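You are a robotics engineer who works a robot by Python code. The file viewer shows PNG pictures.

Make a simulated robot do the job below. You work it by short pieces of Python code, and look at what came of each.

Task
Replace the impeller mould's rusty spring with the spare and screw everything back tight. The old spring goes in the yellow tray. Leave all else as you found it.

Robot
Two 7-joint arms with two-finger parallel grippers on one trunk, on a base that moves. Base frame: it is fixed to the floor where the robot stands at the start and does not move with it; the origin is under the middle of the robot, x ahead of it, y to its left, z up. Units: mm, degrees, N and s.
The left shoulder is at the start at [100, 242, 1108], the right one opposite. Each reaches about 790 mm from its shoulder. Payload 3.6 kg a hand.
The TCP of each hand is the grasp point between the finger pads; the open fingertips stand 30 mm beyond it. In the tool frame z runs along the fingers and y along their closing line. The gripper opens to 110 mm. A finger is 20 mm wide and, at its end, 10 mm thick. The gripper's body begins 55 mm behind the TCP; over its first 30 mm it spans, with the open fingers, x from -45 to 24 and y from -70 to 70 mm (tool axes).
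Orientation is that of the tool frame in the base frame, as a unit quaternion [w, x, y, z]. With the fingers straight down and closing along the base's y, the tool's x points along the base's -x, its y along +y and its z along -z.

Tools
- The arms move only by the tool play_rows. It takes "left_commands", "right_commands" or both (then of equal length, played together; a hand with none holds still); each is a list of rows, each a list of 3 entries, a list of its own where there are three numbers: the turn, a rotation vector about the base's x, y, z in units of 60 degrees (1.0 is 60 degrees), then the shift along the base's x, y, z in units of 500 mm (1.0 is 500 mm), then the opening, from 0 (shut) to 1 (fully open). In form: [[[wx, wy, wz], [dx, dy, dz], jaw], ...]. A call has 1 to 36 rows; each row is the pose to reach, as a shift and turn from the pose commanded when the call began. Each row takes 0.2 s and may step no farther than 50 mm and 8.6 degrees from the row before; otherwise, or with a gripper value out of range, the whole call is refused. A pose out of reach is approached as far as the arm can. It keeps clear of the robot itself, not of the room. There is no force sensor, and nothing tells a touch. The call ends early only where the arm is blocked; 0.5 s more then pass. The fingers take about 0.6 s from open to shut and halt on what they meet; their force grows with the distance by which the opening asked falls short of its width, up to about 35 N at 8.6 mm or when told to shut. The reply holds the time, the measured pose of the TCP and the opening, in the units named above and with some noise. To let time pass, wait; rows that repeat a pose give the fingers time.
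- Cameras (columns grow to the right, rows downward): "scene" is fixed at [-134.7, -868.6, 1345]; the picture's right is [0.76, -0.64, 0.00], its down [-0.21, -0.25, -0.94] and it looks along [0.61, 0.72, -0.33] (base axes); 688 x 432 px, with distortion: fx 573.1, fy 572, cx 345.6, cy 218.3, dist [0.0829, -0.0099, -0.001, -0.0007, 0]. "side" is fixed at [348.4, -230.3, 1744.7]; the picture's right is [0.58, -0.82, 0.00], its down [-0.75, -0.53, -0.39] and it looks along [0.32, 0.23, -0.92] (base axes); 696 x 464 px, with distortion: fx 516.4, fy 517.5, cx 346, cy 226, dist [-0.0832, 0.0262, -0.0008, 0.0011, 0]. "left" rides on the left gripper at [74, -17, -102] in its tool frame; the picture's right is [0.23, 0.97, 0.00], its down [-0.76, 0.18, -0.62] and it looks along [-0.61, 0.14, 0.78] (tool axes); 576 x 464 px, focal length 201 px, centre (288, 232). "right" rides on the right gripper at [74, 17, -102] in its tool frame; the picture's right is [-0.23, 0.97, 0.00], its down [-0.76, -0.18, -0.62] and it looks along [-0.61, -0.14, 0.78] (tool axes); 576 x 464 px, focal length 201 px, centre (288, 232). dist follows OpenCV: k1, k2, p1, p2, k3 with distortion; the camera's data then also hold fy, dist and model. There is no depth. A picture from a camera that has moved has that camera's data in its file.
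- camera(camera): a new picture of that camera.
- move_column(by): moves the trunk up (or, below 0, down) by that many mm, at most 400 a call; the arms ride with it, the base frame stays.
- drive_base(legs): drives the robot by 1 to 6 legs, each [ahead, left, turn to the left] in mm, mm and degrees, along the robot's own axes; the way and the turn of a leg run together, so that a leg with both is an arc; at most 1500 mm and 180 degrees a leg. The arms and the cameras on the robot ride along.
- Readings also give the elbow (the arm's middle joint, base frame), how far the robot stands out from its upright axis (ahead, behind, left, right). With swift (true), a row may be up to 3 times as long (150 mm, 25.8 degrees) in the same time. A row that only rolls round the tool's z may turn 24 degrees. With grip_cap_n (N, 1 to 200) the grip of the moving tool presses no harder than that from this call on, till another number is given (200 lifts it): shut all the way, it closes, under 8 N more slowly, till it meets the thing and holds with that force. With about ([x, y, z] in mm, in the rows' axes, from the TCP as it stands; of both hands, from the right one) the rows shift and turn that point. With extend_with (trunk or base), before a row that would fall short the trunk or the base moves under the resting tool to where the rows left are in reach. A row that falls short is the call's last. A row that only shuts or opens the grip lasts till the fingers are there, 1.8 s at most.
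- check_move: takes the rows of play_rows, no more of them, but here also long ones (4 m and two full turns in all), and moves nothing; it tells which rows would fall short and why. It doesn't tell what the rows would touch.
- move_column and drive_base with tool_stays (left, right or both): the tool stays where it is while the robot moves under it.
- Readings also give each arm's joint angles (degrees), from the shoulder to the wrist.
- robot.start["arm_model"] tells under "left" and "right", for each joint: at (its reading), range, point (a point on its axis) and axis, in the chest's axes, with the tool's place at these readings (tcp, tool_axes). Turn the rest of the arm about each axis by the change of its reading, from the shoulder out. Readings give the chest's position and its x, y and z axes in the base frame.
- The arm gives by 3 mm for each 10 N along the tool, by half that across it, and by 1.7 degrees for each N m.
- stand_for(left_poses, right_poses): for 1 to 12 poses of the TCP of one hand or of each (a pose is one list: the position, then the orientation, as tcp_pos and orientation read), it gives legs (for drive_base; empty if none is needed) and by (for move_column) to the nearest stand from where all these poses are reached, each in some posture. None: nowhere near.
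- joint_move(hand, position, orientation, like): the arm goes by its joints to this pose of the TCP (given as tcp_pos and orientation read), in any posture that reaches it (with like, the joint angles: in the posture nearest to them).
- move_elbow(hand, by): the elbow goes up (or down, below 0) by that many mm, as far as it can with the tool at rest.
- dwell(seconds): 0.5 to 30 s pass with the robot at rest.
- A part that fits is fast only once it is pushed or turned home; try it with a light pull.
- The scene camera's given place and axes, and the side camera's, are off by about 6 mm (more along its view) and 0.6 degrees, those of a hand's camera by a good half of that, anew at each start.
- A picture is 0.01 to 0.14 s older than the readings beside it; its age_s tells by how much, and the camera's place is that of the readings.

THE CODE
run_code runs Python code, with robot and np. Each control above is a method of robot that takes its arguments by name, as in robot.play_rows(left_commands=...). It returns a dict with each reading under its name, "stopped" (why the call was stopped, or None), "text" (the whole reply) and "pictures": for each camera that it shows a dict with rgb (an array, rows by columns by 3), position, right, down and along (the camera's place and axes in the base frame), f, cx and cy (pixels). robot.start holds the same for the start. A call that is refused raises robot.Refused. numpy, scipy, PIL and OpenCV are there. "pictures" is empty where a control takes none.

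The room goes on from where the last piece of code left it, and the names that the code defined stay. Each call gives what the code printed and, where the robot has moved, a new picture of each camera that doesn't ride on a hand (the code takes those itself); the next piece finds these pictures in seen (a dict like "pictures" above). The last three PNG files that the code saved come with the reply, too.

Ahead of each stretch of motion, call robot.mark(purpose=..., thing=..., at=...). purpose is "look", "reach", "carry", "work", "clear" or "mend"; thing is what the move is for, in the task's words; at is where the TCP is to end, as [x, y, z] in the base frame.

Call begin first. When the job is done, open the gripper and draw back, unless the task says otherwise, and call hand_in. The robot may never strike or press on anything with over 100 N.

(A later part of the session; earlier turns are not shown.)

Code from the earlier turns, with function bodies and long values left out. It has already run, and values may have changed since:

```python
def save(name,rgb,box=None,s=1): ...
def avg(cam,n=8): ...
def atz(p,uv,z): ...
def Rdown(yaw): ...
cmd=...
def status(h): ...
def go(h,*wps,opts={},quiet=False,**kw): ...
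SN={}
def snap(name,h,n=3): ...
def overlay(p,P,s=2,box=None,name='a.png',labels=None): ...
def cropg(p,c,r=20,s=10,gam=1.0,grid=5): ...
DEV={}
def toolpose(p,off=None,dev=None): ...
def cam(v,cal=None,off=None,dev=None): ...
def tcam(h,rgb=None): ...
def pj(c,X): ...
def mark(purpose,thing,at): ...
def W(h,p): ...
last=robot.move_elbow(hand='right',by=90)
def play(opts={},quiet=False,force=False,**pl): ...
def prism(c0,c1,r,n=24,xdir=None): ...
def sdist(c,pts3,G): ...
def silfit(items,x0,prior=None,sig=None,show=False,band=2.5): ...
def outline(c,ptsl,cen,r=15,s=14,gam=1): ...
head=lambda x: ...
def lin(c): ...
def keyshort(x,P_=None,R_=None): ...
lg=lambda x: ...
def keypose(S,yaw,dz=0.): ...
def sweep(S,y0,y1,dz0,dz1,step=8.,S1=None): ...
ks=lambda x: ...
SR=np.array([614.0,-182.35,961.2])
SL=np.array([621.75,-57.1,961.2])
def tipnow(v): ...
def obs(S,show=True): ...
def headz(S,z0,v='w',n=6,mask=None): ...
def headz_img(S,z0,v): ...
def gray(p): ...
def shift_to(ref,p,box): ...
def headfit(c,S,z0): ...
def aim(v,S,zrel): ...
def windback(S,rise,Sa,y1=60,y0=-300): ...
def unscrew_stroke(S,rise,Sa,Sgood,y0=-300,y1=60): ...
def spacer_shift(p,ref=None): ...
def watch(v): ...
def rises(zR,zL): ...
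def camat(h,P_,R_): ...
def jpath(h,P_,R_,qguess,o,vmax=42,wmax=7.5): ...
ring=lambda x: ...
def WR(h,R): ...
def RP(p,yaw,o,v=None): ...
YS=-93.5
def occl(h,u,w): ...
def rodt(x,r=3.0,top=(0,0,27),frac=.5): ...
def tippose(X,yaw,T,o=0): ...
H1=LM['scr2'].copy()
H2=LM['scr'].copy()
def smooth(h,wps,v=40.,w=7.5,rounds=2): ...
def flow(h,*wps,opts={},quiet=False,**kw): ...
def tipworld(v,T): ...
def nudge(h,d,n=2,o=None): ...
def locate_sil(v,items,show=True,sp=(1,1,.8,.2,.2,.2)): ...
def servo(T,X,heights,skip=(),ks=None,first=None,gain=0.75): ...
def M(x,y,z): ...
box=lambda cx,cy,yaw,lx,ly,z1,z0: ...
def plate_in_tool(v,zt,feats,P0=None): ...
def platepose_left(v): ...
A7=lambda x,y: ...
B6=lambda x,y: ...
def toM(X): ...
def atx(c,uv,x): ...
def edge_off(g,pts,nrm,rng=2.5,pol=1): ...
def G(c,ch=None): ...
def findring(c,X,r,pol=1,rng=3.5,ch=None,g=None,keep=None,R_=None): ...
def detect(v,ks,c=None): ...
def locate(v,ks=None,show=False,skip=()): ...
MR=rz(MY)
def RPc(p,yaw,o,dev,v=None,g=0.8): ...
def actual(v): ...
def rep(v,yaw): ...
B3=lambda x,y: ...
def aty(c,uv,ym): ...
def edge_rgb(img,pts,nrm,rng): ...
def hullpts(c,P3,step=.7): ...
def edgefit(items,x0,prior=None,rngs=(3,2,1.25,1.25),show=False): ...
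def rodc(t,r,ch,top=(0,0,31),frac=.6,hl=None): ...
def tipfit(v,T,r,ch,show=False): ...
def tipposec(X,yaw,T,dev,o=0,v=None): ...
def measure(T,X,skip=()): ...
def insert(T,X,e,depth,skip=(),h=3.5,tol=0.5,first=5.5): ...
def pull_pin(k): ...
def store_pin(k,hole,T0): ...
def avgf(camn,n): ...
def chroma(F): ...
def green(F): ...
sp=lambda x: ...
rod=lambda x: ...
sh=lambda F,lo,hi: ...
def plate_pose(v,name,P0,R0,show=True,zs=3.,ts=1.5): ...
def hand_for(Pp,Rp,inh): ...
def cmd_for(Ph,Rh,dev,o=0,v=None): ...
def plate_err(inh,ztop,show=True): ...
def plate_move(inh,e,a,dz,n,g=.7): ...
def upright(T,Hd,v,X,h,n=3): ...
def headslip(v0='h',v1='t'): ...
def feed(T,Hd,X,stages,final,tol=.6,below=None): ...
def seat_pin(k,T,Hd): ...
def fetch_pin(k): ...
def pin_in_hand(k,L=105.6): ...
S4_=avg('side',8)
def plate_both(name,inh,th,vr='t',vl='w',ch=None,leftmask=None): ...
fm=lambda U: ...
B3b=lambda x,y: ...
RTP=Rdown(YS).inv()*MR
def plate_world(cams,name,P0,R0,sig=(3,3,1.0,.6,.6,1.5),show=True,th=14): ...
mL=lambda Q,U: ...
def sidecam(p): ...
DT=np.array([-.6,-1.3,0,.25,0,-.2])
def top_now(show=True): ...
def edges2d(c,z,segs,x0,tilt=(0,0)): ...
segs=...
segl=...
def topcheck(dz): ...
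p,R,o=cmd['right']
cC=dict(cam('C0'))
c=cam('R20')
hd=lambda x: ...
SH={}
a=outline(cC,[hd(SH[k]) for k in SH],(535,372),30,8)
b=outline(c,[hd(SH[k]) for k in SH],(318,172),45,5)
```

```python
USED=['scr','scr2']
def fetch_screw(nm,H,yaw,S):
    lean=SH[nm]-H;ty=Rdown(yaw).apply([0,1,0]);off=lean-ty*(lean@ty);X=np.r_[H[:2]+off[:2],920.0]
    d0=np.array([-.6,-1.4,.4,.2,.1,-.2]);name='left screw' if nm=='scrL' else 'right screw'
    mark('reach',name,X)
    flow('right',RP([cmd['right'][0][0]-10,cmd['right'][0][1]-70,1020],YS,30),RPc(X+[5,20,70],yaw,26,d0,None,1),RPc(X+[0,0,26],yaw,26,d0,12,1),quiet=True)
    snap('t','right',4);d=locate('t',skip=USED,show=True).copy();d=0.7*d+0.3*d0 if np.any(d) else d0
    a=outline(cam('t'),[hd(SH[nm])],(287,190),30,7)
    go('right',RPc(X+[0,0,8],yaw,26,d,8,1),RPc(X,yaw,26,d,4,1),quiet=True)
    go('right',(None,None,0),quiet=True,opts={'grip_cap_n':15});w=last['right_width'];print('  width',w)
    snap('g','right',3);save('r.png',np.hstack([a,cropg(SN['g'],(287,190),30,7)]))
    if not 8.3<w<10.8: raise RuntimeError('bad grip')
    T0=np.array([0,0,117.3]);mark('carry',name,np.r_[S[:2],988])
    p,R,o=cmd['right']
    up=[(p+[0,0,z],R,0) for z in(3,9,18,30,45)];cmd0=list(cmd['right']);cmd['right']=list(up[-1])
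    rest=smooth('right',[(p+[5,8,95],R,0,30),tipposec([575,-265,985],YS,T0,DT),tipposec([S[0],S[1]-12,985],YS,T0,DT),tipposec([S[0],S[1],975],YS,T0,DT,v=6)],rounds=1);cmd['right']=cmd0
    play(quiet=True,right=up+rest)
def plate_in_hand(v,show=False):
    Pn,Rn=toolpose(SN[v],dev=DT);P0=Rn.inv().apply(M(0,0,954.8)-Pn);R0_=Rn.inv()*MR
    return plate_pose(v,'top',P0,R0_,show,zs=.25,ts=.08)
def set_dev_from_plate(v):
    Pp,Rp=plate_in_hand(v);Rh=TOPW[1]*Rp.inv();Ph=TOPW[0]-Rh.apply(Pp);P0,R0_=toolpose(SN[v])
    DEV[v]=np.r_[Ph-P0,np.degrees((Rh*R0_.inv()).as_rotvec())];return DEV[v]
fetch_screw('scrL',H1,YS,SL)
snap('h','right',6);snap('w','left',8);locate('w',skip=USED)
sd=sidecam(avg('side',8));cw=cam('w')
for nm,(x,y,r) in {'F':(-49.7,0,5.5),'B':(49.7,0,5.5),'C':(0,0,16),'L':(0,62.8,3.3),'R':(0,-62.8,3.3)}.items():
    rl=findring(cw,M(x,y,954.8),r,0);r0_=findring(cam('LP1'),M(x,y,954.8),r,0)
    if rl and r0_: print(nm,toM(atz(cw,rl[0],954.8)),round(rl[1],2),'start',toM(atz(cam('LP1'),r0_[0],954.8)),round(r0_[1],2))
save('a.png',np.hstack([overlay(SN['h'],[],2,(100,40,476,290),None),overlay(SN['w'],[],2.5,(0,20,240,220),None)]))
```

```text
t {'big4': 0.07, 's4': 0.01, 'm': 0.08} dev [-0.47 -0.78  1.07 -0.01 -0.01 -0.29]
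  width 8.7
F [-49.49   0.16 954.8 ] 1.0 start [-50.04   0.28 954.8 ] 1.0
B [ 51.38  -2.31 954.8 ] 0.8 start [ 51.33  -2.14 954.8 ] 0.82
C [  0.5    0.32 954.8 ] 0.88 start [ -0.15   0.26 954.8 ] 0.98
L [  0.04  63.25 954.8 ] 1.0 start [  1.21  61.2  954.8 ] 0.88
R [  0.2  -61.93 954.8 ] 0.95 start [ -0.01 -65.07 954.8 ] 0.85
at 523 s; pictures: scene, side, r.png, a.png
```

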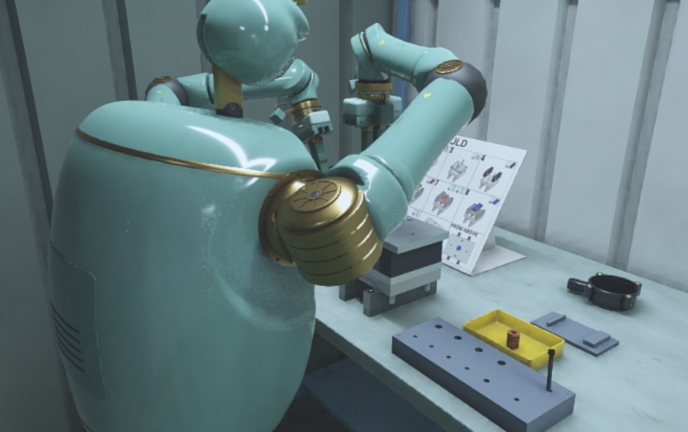

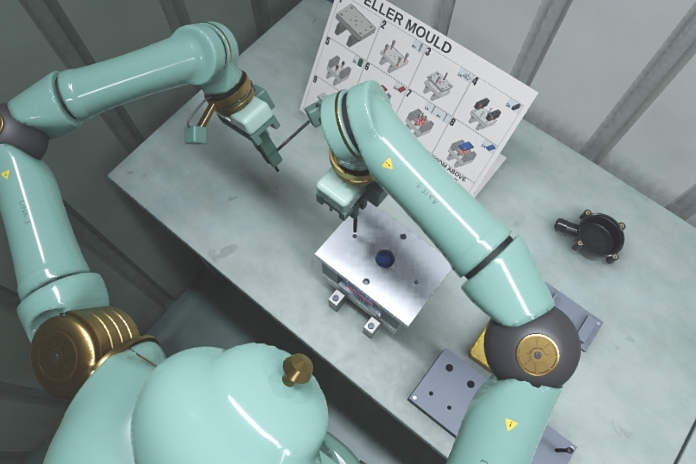

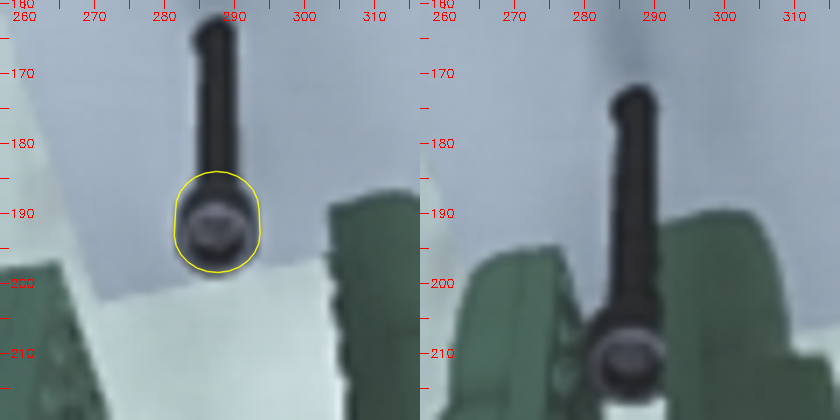

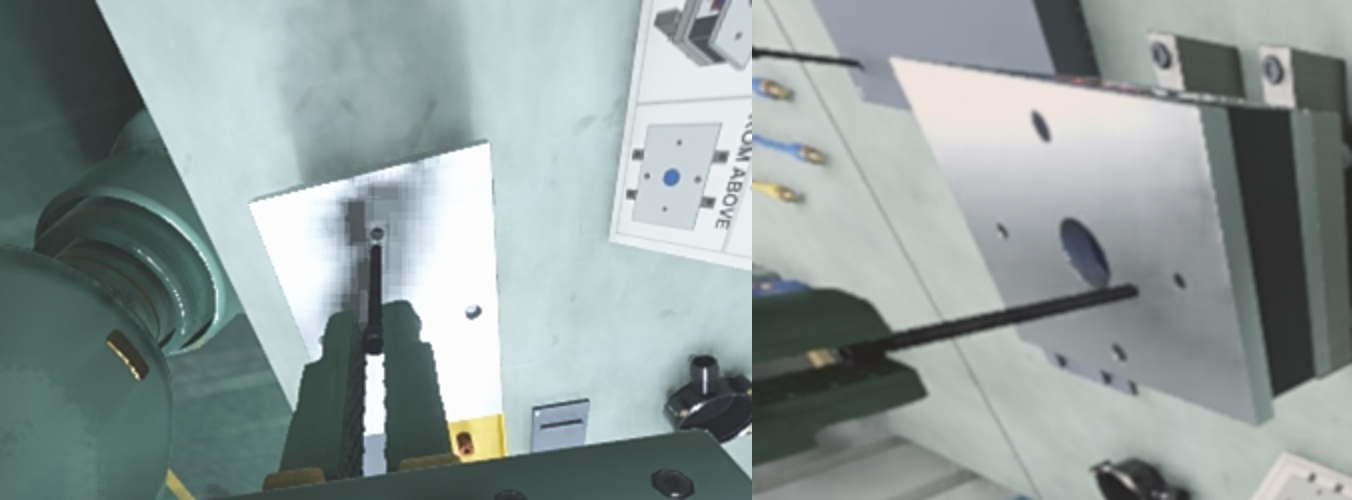

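```python
TOPW=(M(0.3,0.1,954.8),MR)
def screw_in_hand(L=117.3):
    d=set_dev_from_plate('h');print('  dev',d)
    P_,R_=actual('h');c1,c2=cam('h'),cam('w');u2=pj(c2,P_+R_.apply([0,0,L]))[0];u3=pj(c2,P_+R_.apply([0,0,50]))[0]
    fn=lambda x:P_+R_.apply(prism([x[0],x[1],x[3]],[x[2],0,x[3]-90],2.9))
    x=edgefit([(c1,fn,lambda U:U[:,1]<186),(c2,fn,lambda U:(U[:,0]>max(u3[0],6)))],[-.6,0,0,L],prior=lambda x:[(x[3]-L)/1.5,x[2]/1.5],show=True)
    # head's fore-aft place from its far rim
    ct=tcam('right',SN['h']['rgb']);xh=edgefit([(ct,lambda y:prism([y[0],0,x[3]-96],[y[0],0,x[3]-90],4.95),lambda U:(U[:,1]>211)&(U[:,0]>283.5)&(U[:,0]<290.5))],[x[2]],rngs=(3,2,1.25))
    T=np.array([x[0],x[1],x[3]]);Hd=np.array([xh[0],0,x[3]-90]);print('  tip',T,'head',Hd,x[2])
    fn2=P_+R_.apply(prism(T,Hd,2.9));h2=P_+R_.apply(prism(Hd,Hd-[0,0,6],4.95))
    save('a.png',np.hstack([outline(c1,[fn2,h2,ring(np.r_[XS,3.3])],(287,185),36,7),outline(c2,[fn2,ring(np.r_[XS,3.3])],u2-[15,0],36,7)]))
    return T,Hd
XS=M(0.2,62.9,954.8)
T,Hd=screw_in_hand();print(tipworld('h',T)-XS)
```

```text
dev [-0.71 -0.66 -0.64  0.25 -0.   -0.44]
  med res px 0.20031143913280403
  tip [ -0.71   0.31 113.34] head [ 2.56  0.   23.34] -1.1728627617197511
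[-0.47 -0.13 23.52]
at 523 s; pictures: a.png
```

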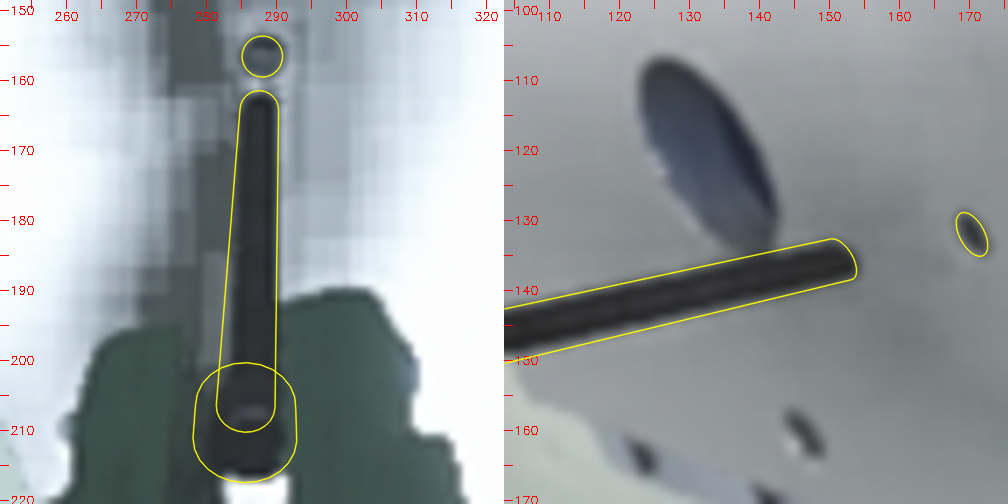

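```python
import inspect
snap('t','right',4);snap('w','left',4)
d=set_dev_from_plate('t');print(d, tipworld('t',T)-XS)
save('a.png',SN['t']['rgb']);save('b.png',SN['w']['rgb'])
```

```text
[-0.71 -0.62 -0.52  0.25 -0.   -0.44] [-0.47 -0.1  23.64]
at 523 s; pictures: a.png, b.png
```

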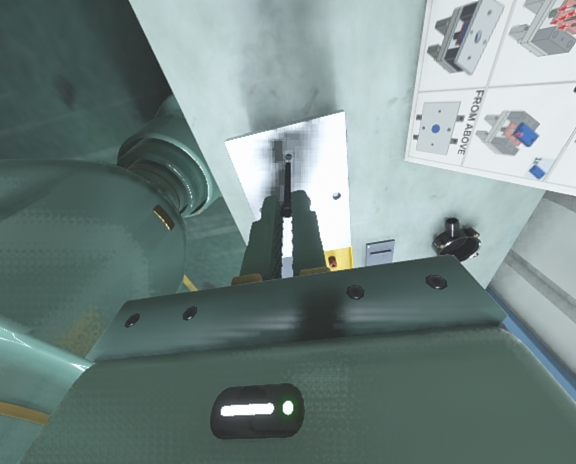

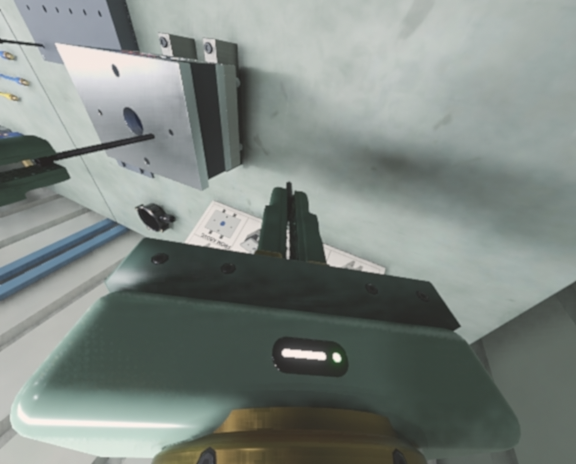

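```python
def measure(T,X,skip=()):
    snap('t','right',4);set_dev_from_plate('t');return tipworld('t',T)-X
def both(T,Hd,X,r=22,s=11):
    snap('w','left',4);locate('w',skip=USED)
    P_,R_=actual('t');c1,c2=cam('t'),cam('w');f=P_+R_.apply(prism(T,Hd,2.9))
    u1=pj(c1,X)[0];u2=pj(c2,X)[0]
    save('a.png',np.hstack([outline(c1,[f,ring(np.r_[X,3.3])],u1,r,s),outline(c2,[f,ring(np.r_[X,3.3])],u2-[8,0],r,s)]))
    save('b.png',np.hstack([cropg(c1,u1,r,s),cropg(c2,u2-[8,0],r,s)]))
Hd=np.array([-1.1,0,23.3])
mark('carry','left screw',XS+[0,0,32])
upright(T,Hd,'t',XS,3.2);e=measure(T,XS);print(e);both(T,Hd,XS)
```

```text
[-0.13 -0.75  2.97]
at 525 s; pictures: scene, side, a.png, b.png
```

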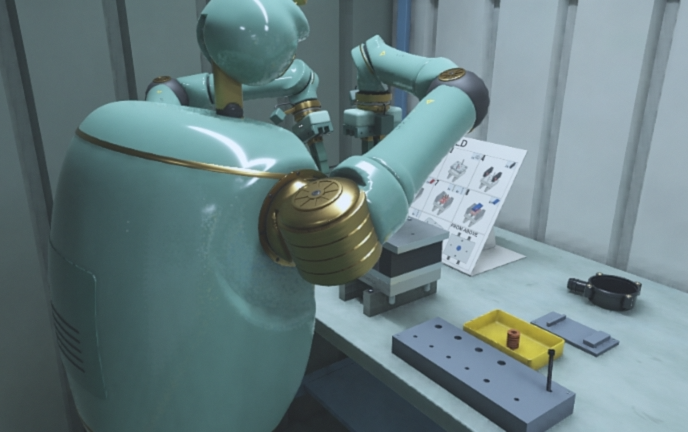

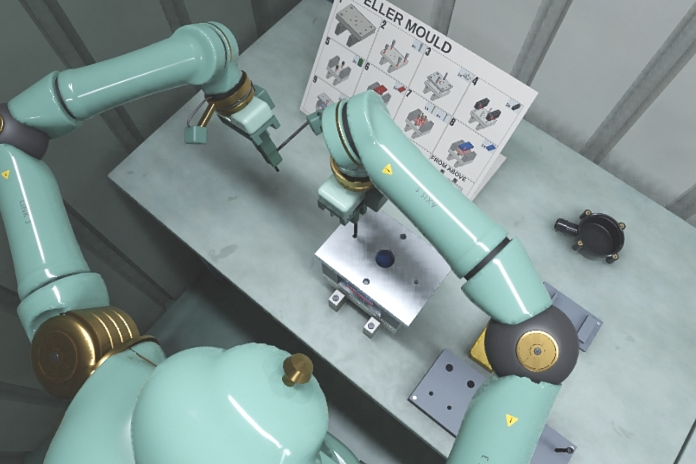

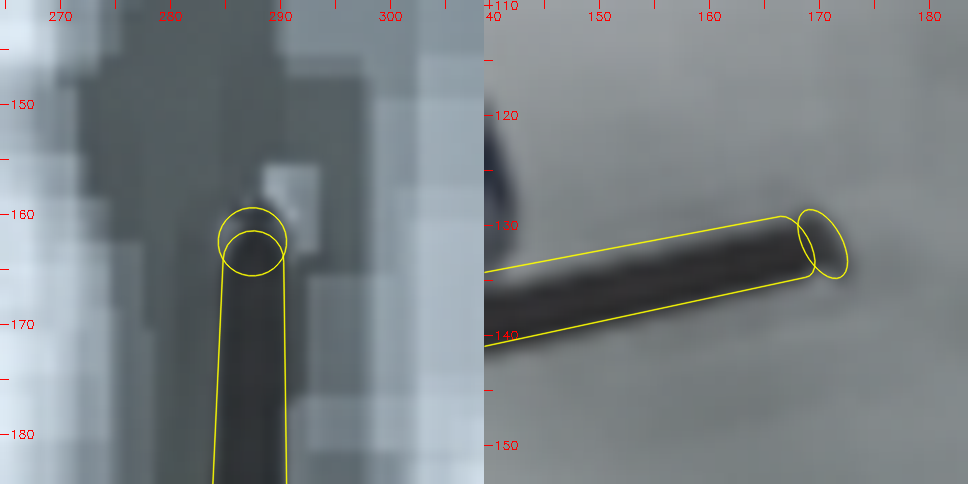

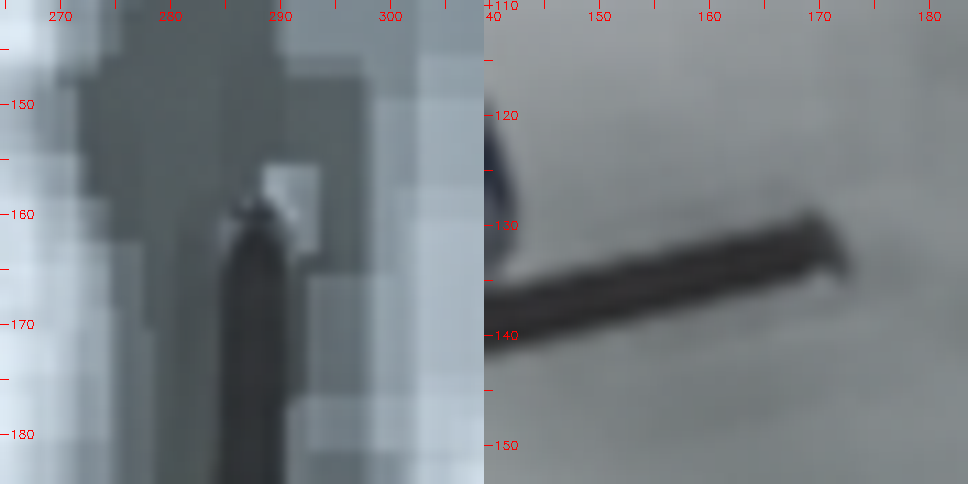

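```python
mark('work','left screw',XS+[0,0,113.3-81])
def step_to(e,z,g=.7,fast=9):
    d=np.r_[-g*e[:2],-z-e[2]];p,R,o=cmd['right'];L=abs(d[2])
    zs=list(np.linspace(0,max(L-8,0),int(np.ceil(max(L-8,0)/fast))+1)[1:])+list(np.linspace(max(L-8,0),L,5)[1:])
    return play(quiet=True,right=[(p+np.r_[d[:2]*min(1,max(2*s/L,s/2)),-s],R,o) for s in zs])
step_to(e,5.5);e=measure(T,XS);print(e,DEV['t'],last['right_width']);both(T,Hd,XS,r=30,s=8)
```

```text
[-0.21  0.24 -4.53] [-0.88 -0.95  0.22  0.28  0.02 -0.25] 8.7
at 526 s; pictures: scene, side, a.png, b.png
```

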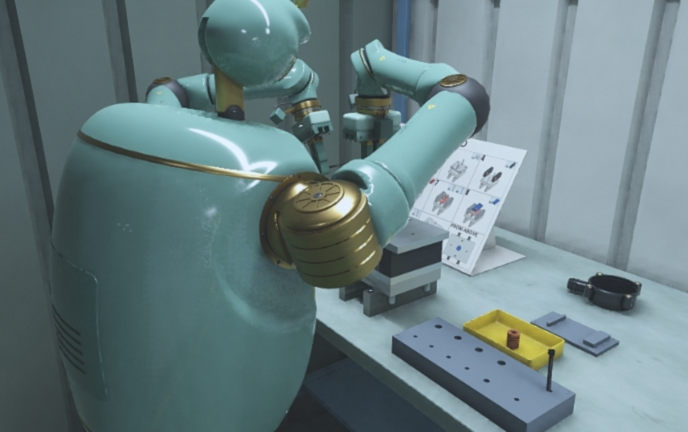

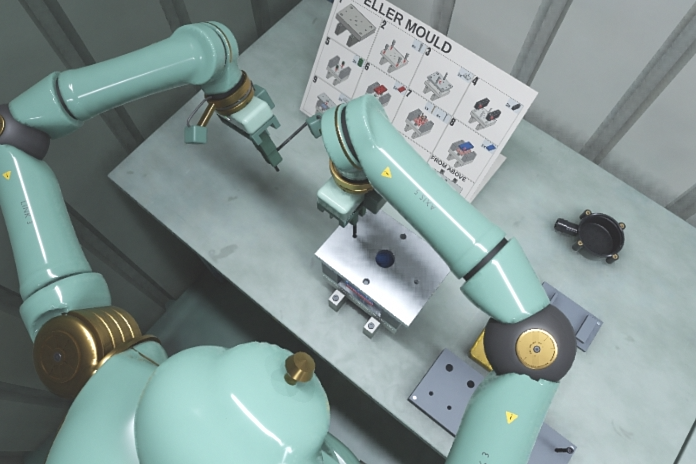

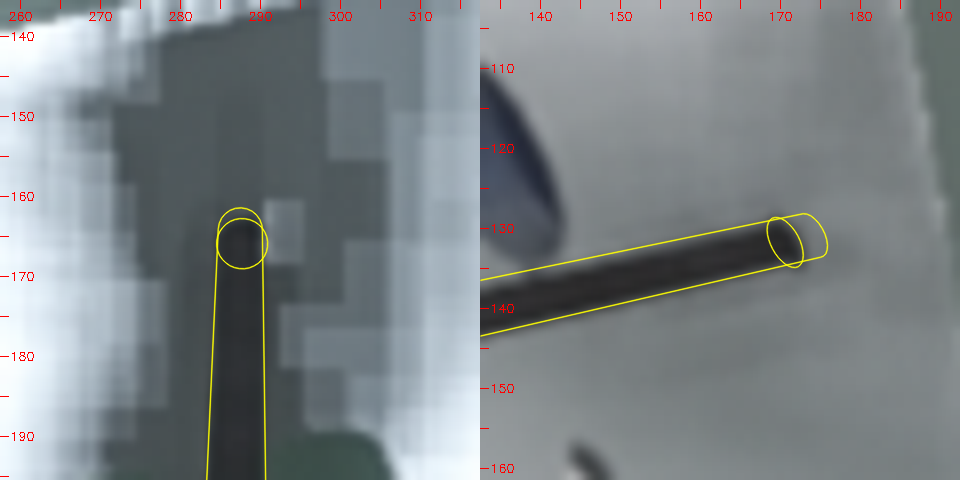

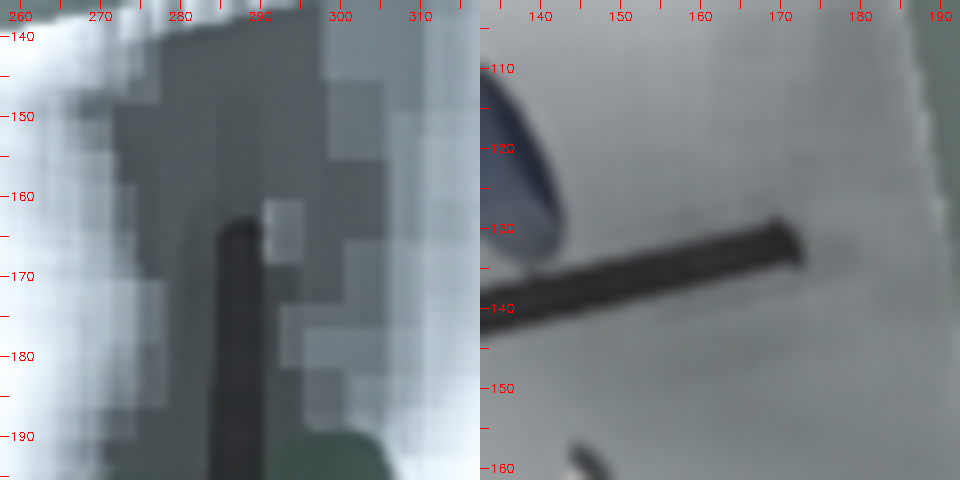

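```python
def headcrop(): return cropg(SN['t'],(287,205),24,8)
hc=[headcrop()]
step_to(e,19,g=.4);e=measure(T,XS);print(e,DEV['t'],last['right_width'],last['right_tcp_pos'] if 'right_tcp_pos' in last else list(last));hc.append(headcrop())
both(T,Hd,XS,r=30,s=8);save('b.png',np.hstack(hc))
```

```text
[  0.14   0.2  -19.35] [-0.72 -0.76 -0.13  0.21 -0.03 -0.28] 8.7 [622.0, -56.6, 1049.2]
at 528 s; pictures: scene, side, a.png, b.png
```

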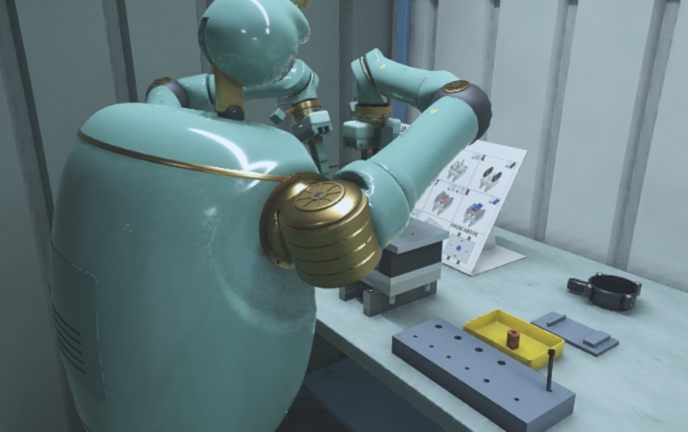

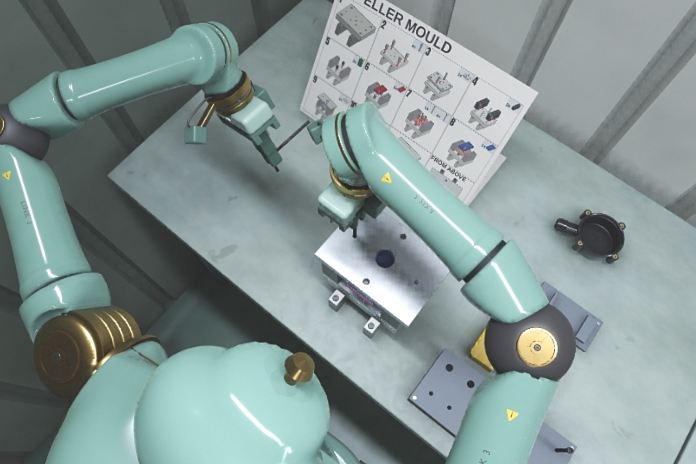

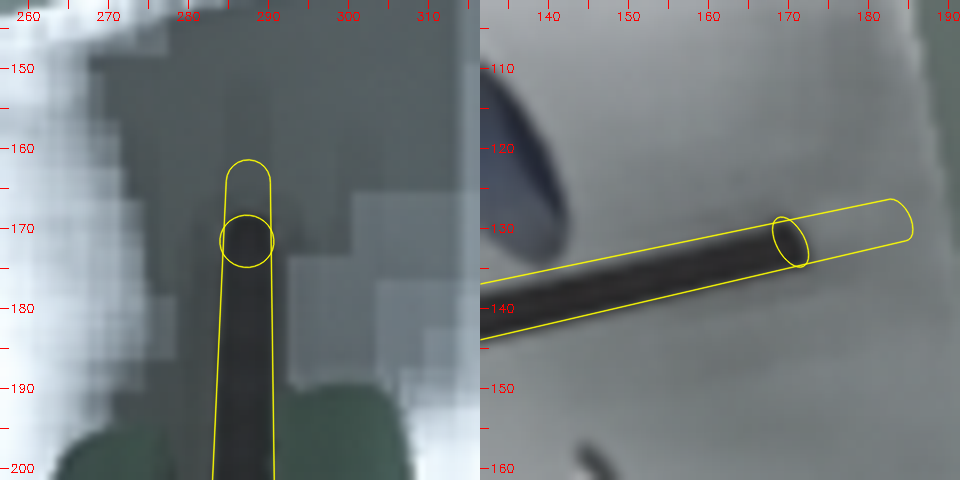

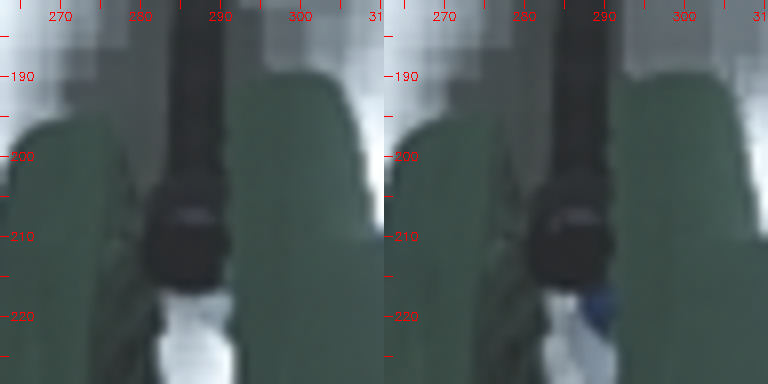

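```python
step_to(e,72.5,g=.4,fast=11);e=measure(T,XS);print(e,DEV['t'],last['right_width'],last['right_tcp_pos'],cmd['right'][0]);hc.append(headcrop())
both(T,Hd,XS,r=30,s=8);save('b.png',np.hstack(hc))
```

```text
[  4.8   -1.13 -74.96] [-4.42 -0.1  -2.93 -0.76 -4.29  0.01] 8.7 [622.8, -57.4, 996.2] [623.18 -55.59 995.24]
at 530 s; pictures: scene, side, a.png, b.png
```

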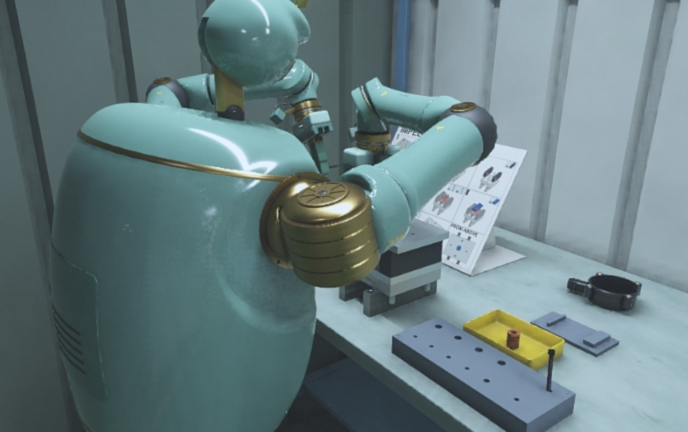

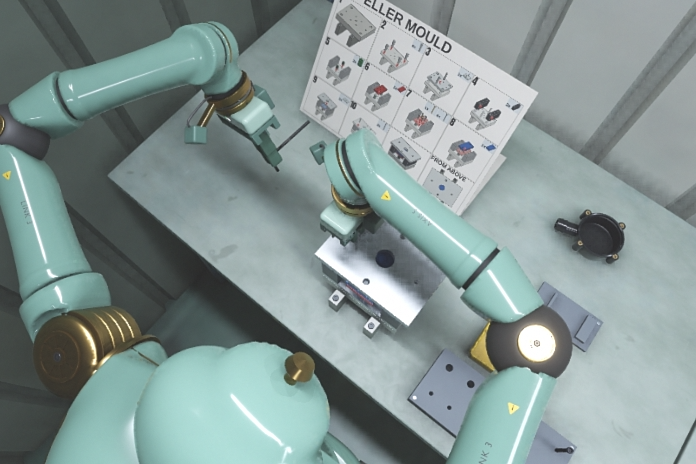

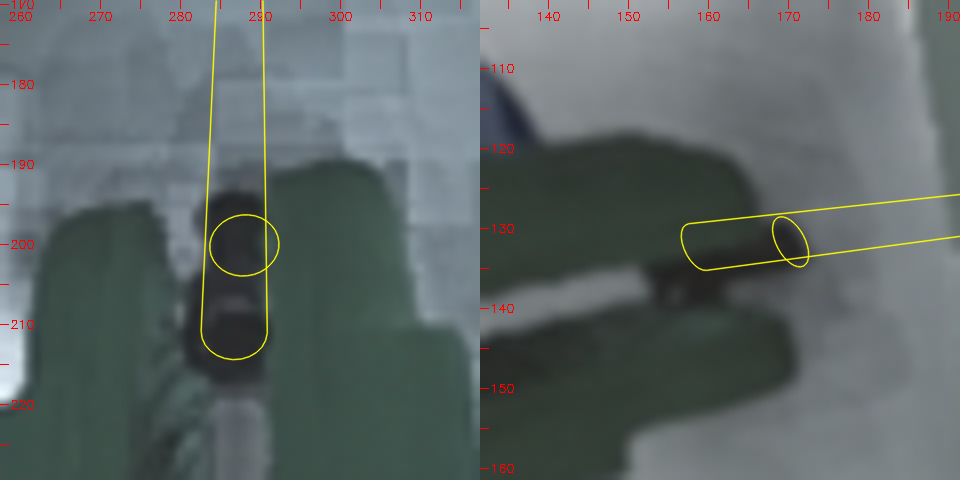

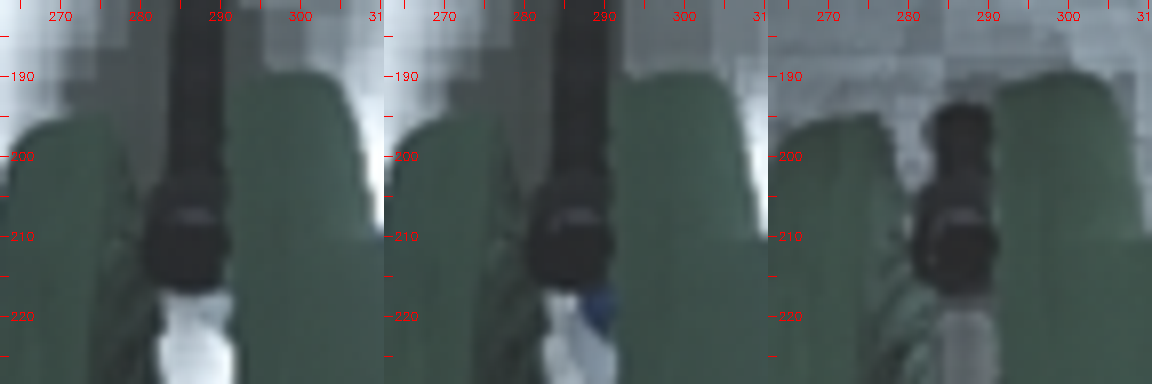

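```python
nudge('right',[0,0.4,-8.5],3);print(last['right_tcp_pos'],cmd['right'][0])
snap('t','right',3);hc.append(headcrop())
p,R,o=cmd['right']
mark('clear','left screw',p+[0,0,30])
play(quiet=True,right=[(p,R,16),(p+[0,0,1],R,22),(p+[0,0,10],R,26),(p+[0,0,28],R,30)])
snap('t','right',4);snap('w','left',4);locate('w',skip=USED);set_dev_from_plate('t');print(DEV['t'])
S5=np.r_[XS[:2],966.2]
save('a.png',np.hstack([outline(cam('t'),[hd(S5)],pj(cam('t'),S5)[0],20,12),outline(cam('w'),[hd(S5)],pj(cam('w'),S5)[0],20,12)]));save('b.png',np.hstack(hc))
```

```text
[621.5, -56.3, 988.6] [623.18 -55.19 986.74]
[-0.61 -0.84  1.04  0.25 -0.   -0.4 ]
at 532 s; pictures: scene, side, a.png, b.png
```

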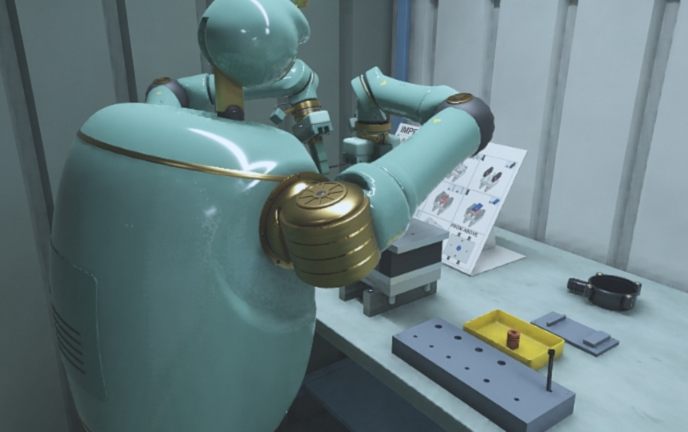

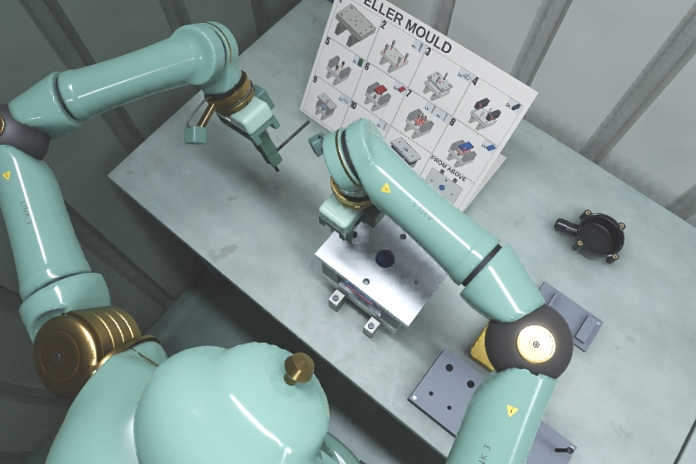

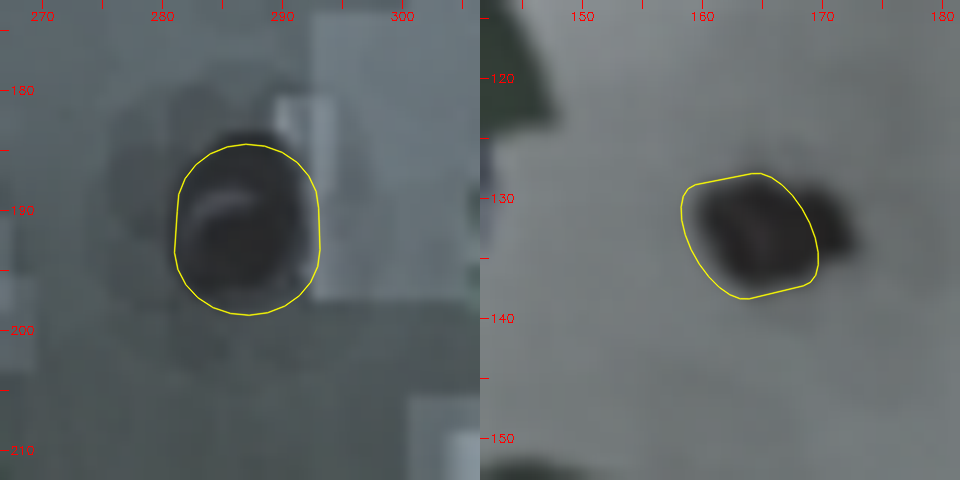

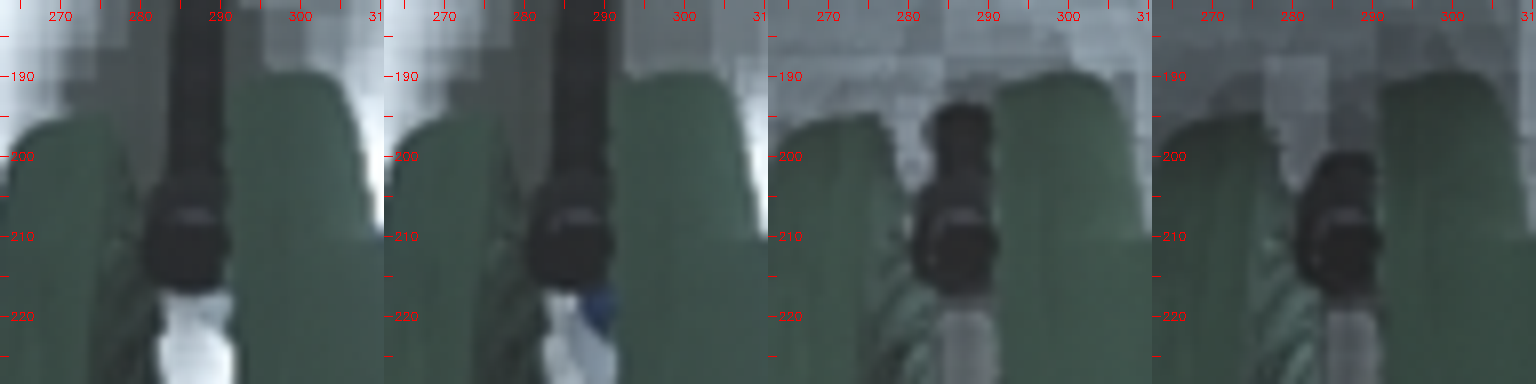

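```python
fetch_screw('scrR',H2,-146,SR)
XS=M(0.2,-62.7,954.8);print(XS)
snap('h','right',6);snap('w','left',6);locate('w',skip=USED,show=True)
T,Hd=screw_in_hand(114.);print(tipworld('h',T)-XS)
```

```text
t {'big1': 0.03, 'big2': 0.03, 'big3': 0.05, 'big4': 0.02, 's1': 0.03, 's2': 0.07, 's3': 0.05, 's4': 0.09, 'm': 0.04} dev [-0.35 -1.49  1.51 -0.04 -0.27 -0.34]
  width 9.2
[ 614.6  -182.42  954.8 ]
w {'s1': 0.08, 's2': 0.05, 's3': 0.01, 's4': 0.04, 'm': 0.03} dev [-0.3   0.29 -0.07 -0.06  0.06  0.11]
  dev [-1.29 -1.27 -0.89  0.61 -0.56 -0.19]
  med res px 0.26791076079533127
  tip [ -0.76   0.47 113.86] head [ 2.14  0.   23.86] 1.6010228447949895
[ 0.26  0.03 22.76]
at 543 s; pictures: scene, side, r.png, a.png
```

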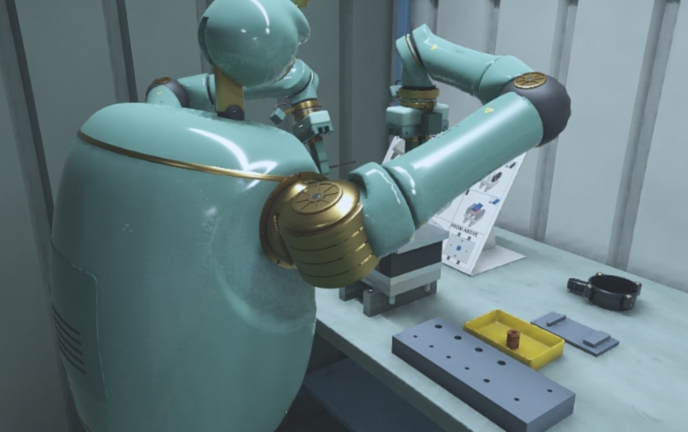

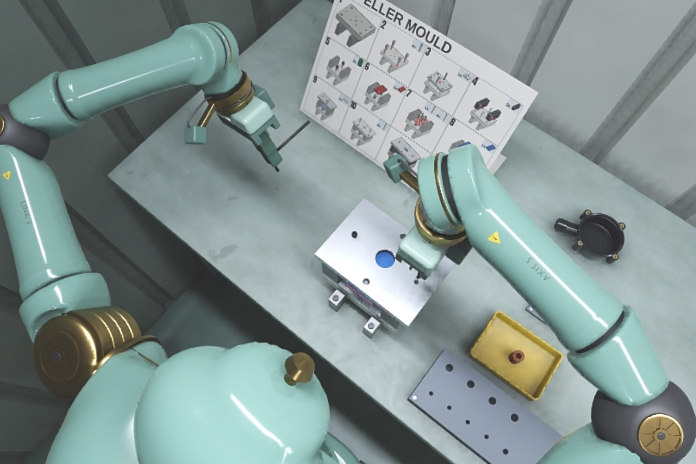

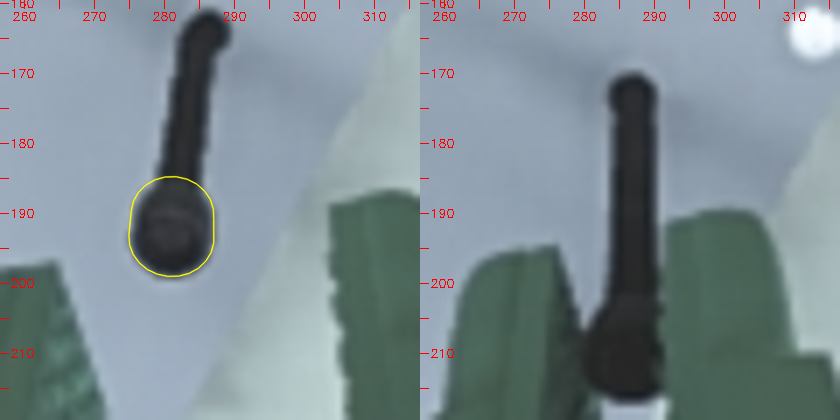

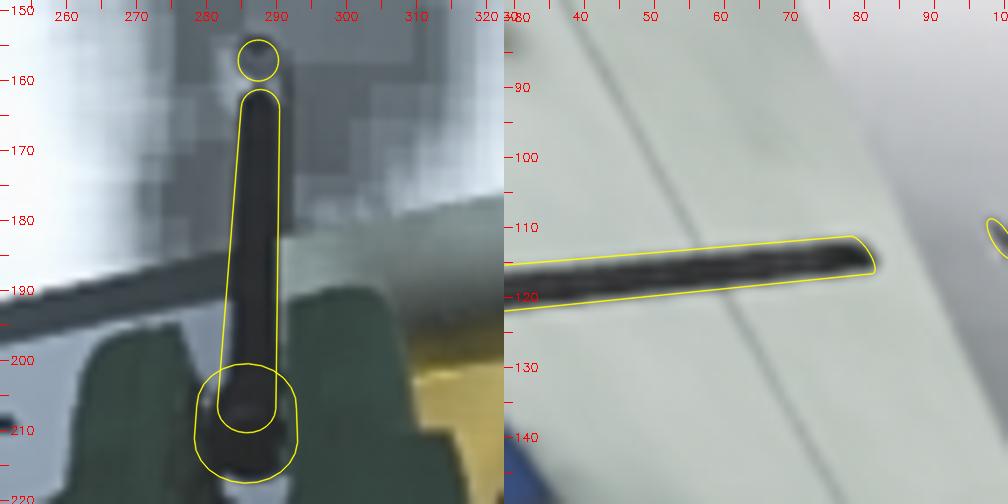

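```python
Pp,Rp=plate_in_hand('h',show=True)
save('c.png',SN['h']['rgb'])
```

```text
  h top pos [ 61.84   0.17 137.05] rot [ 0.54 -0.4   0.01] n 214 med px 0.14
at 543 s; pictures: c.png
```

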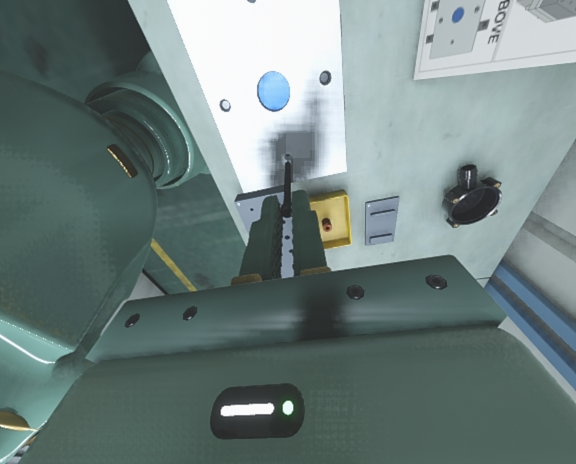

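```python
Hd=np.array([-1.2,0,23.9])
tw=tipworld('h',T);DEV['h']=np.r_[0,0,0,.3,-.1,-.25];DEV['h'][:3]=tw-tipworld('h',T);print(DEV['h'])
mark('carry','right screw',XS+[0,0,32])
upright(T,Hd,'h',XS,3.2);e=measure(T,XS);print(e,DEV['t']);both(T,Hd,XS)
```

```text
[-0.37 -0.65 -0.89  0.3  -0.1  -0.25]
[0.94 0.42 3.96] [ 0.66 -0.4  -0.12  0.38 -0.03 -0.14]
at 544 s; pictures: scene, side, a.png, b.png
```

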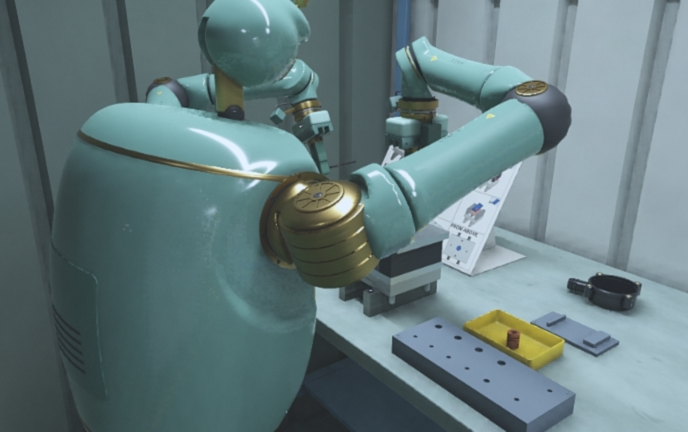

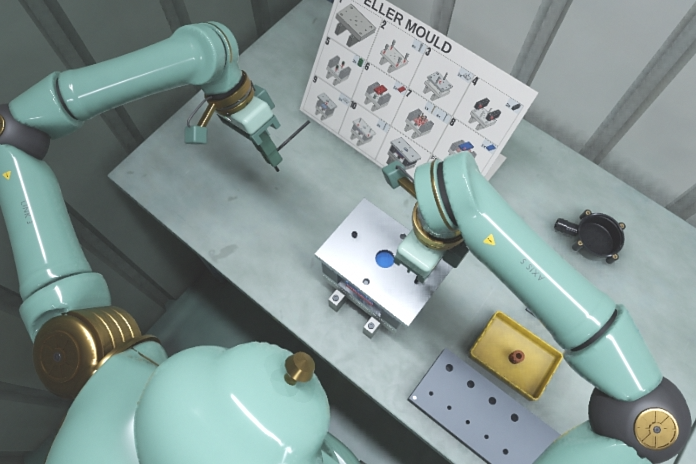

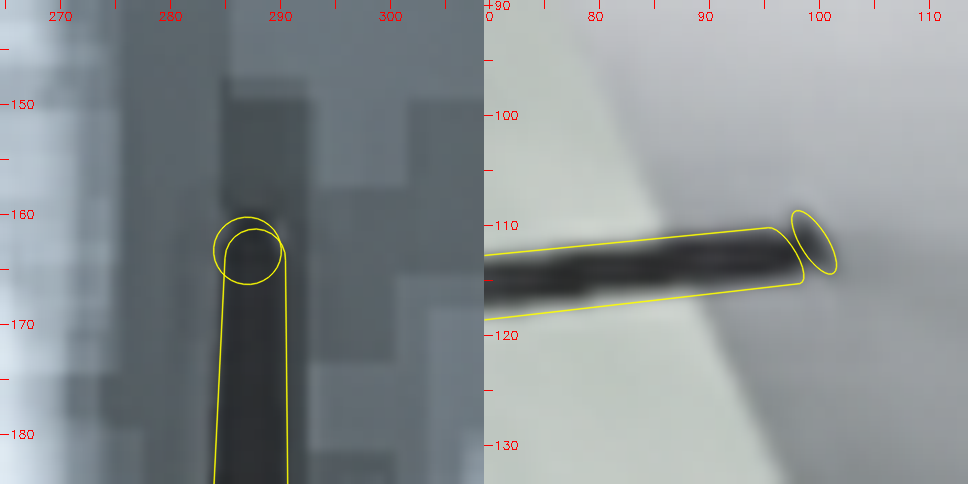

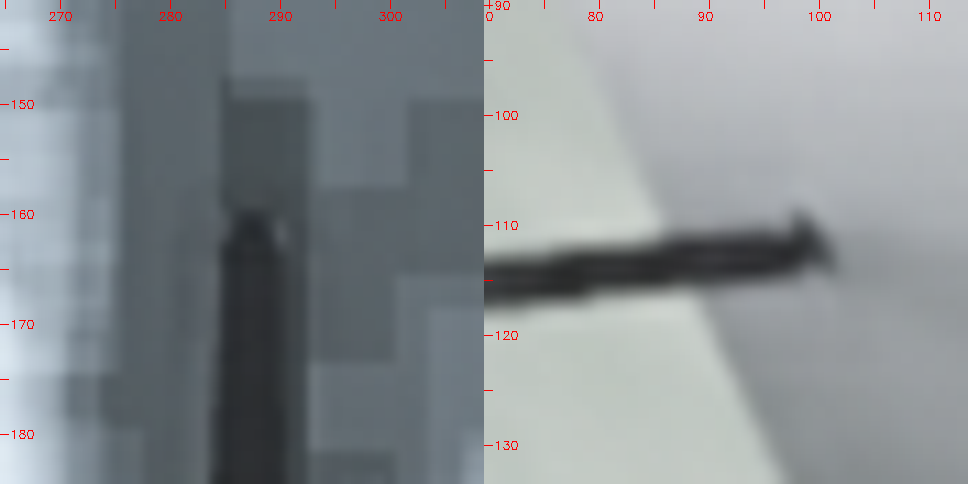

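```python
mark('work','right screw',XS+[0,0,113.9-81])
hc=[headcrop()];z0=last['right_tcp_pos'][2]-e[2]
step_to(e,5.5,g=.55);e=measure(T,XS);print(e,DEV['t'],last['right_width'],last['right_tcp_pos'][2]-z0);hc.append(headcrop())
both(T,Hd,XS,r=30,s=8);save('b.png',np.hstack(hc))
```

```text
[-0.04 -0.55 -6.05] [ 0.27 -0.97 -0.68  0.29  0.01 -0.11] 9.2 -5.841736144125207
at 546 s; pictures: scene, side, a.png, b.png
```

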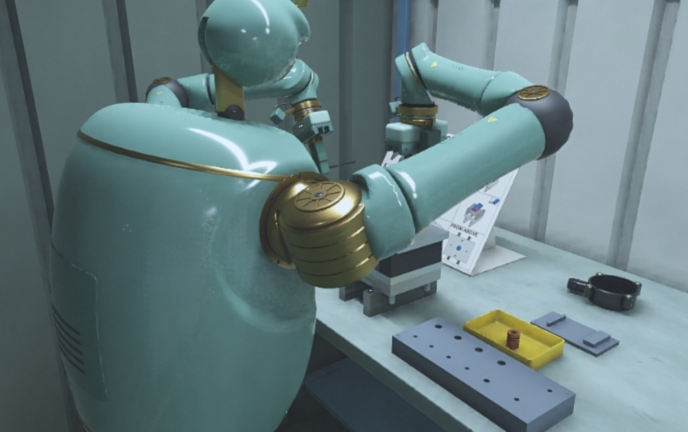

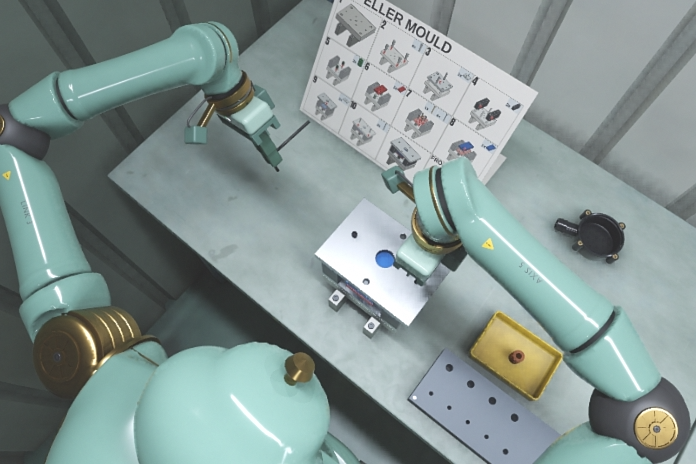

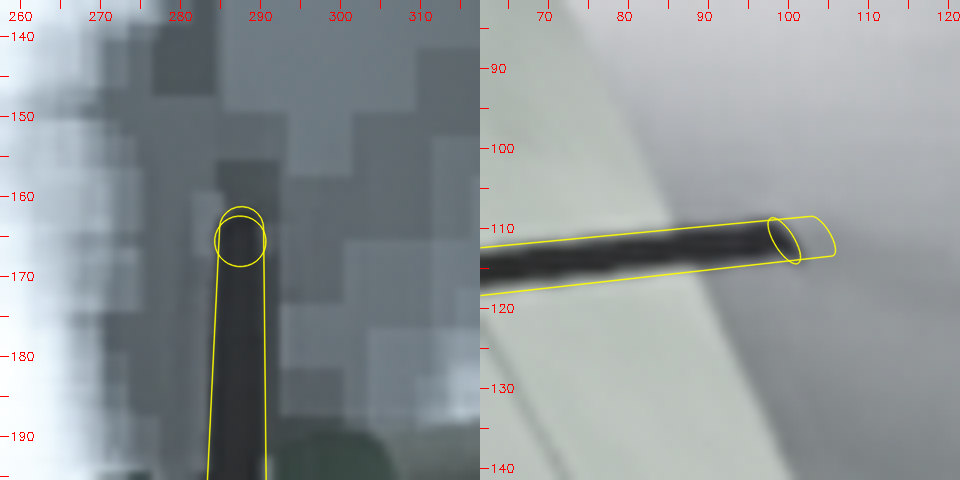

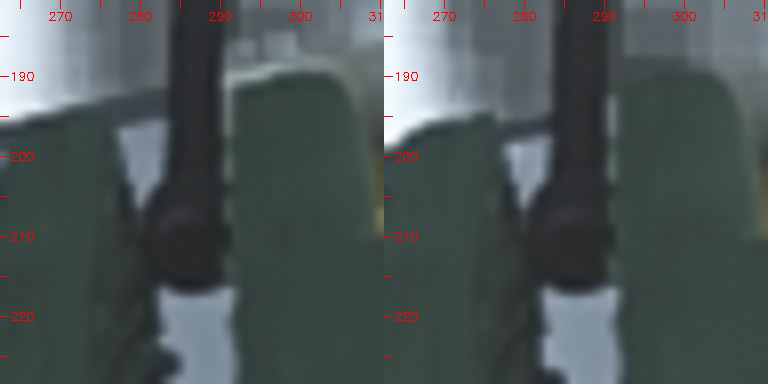

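```python
step_to(e,19,g=.4);e=measure(T,XS);dz=last['right_tcp_pos'][2]-z0;print(e,dz);hc.append(headcrop())
def headrow(v='t'):
    g=SN[v]['rgb'].astype(float).mean(2)[210:224,284:289].mean(1);d=np.diff(g);i=d.argmax();return 210+i+.5
print(headrow())
if dz<-17.5 and headrow()<218:
    step_to(e,72.5,g=.4,fast=11);snap('t','right',3);dz=last['right_tcp_pos'][2]-z0;print(dz,headrow(),last['right_tcp_pos'],cmd['right'][0]);hc.append(headcrop())
save('b.png',np.hstack(hc))
```

```text
[  0.25   0.32 -18.24] -19.941736144125116
217.5
-73.3417361441251 217.5 [614.4, -181.3, 997.1] [ 614.53 -181.27  995.55]
at 549 s; pictures: scene, side, b.png
```

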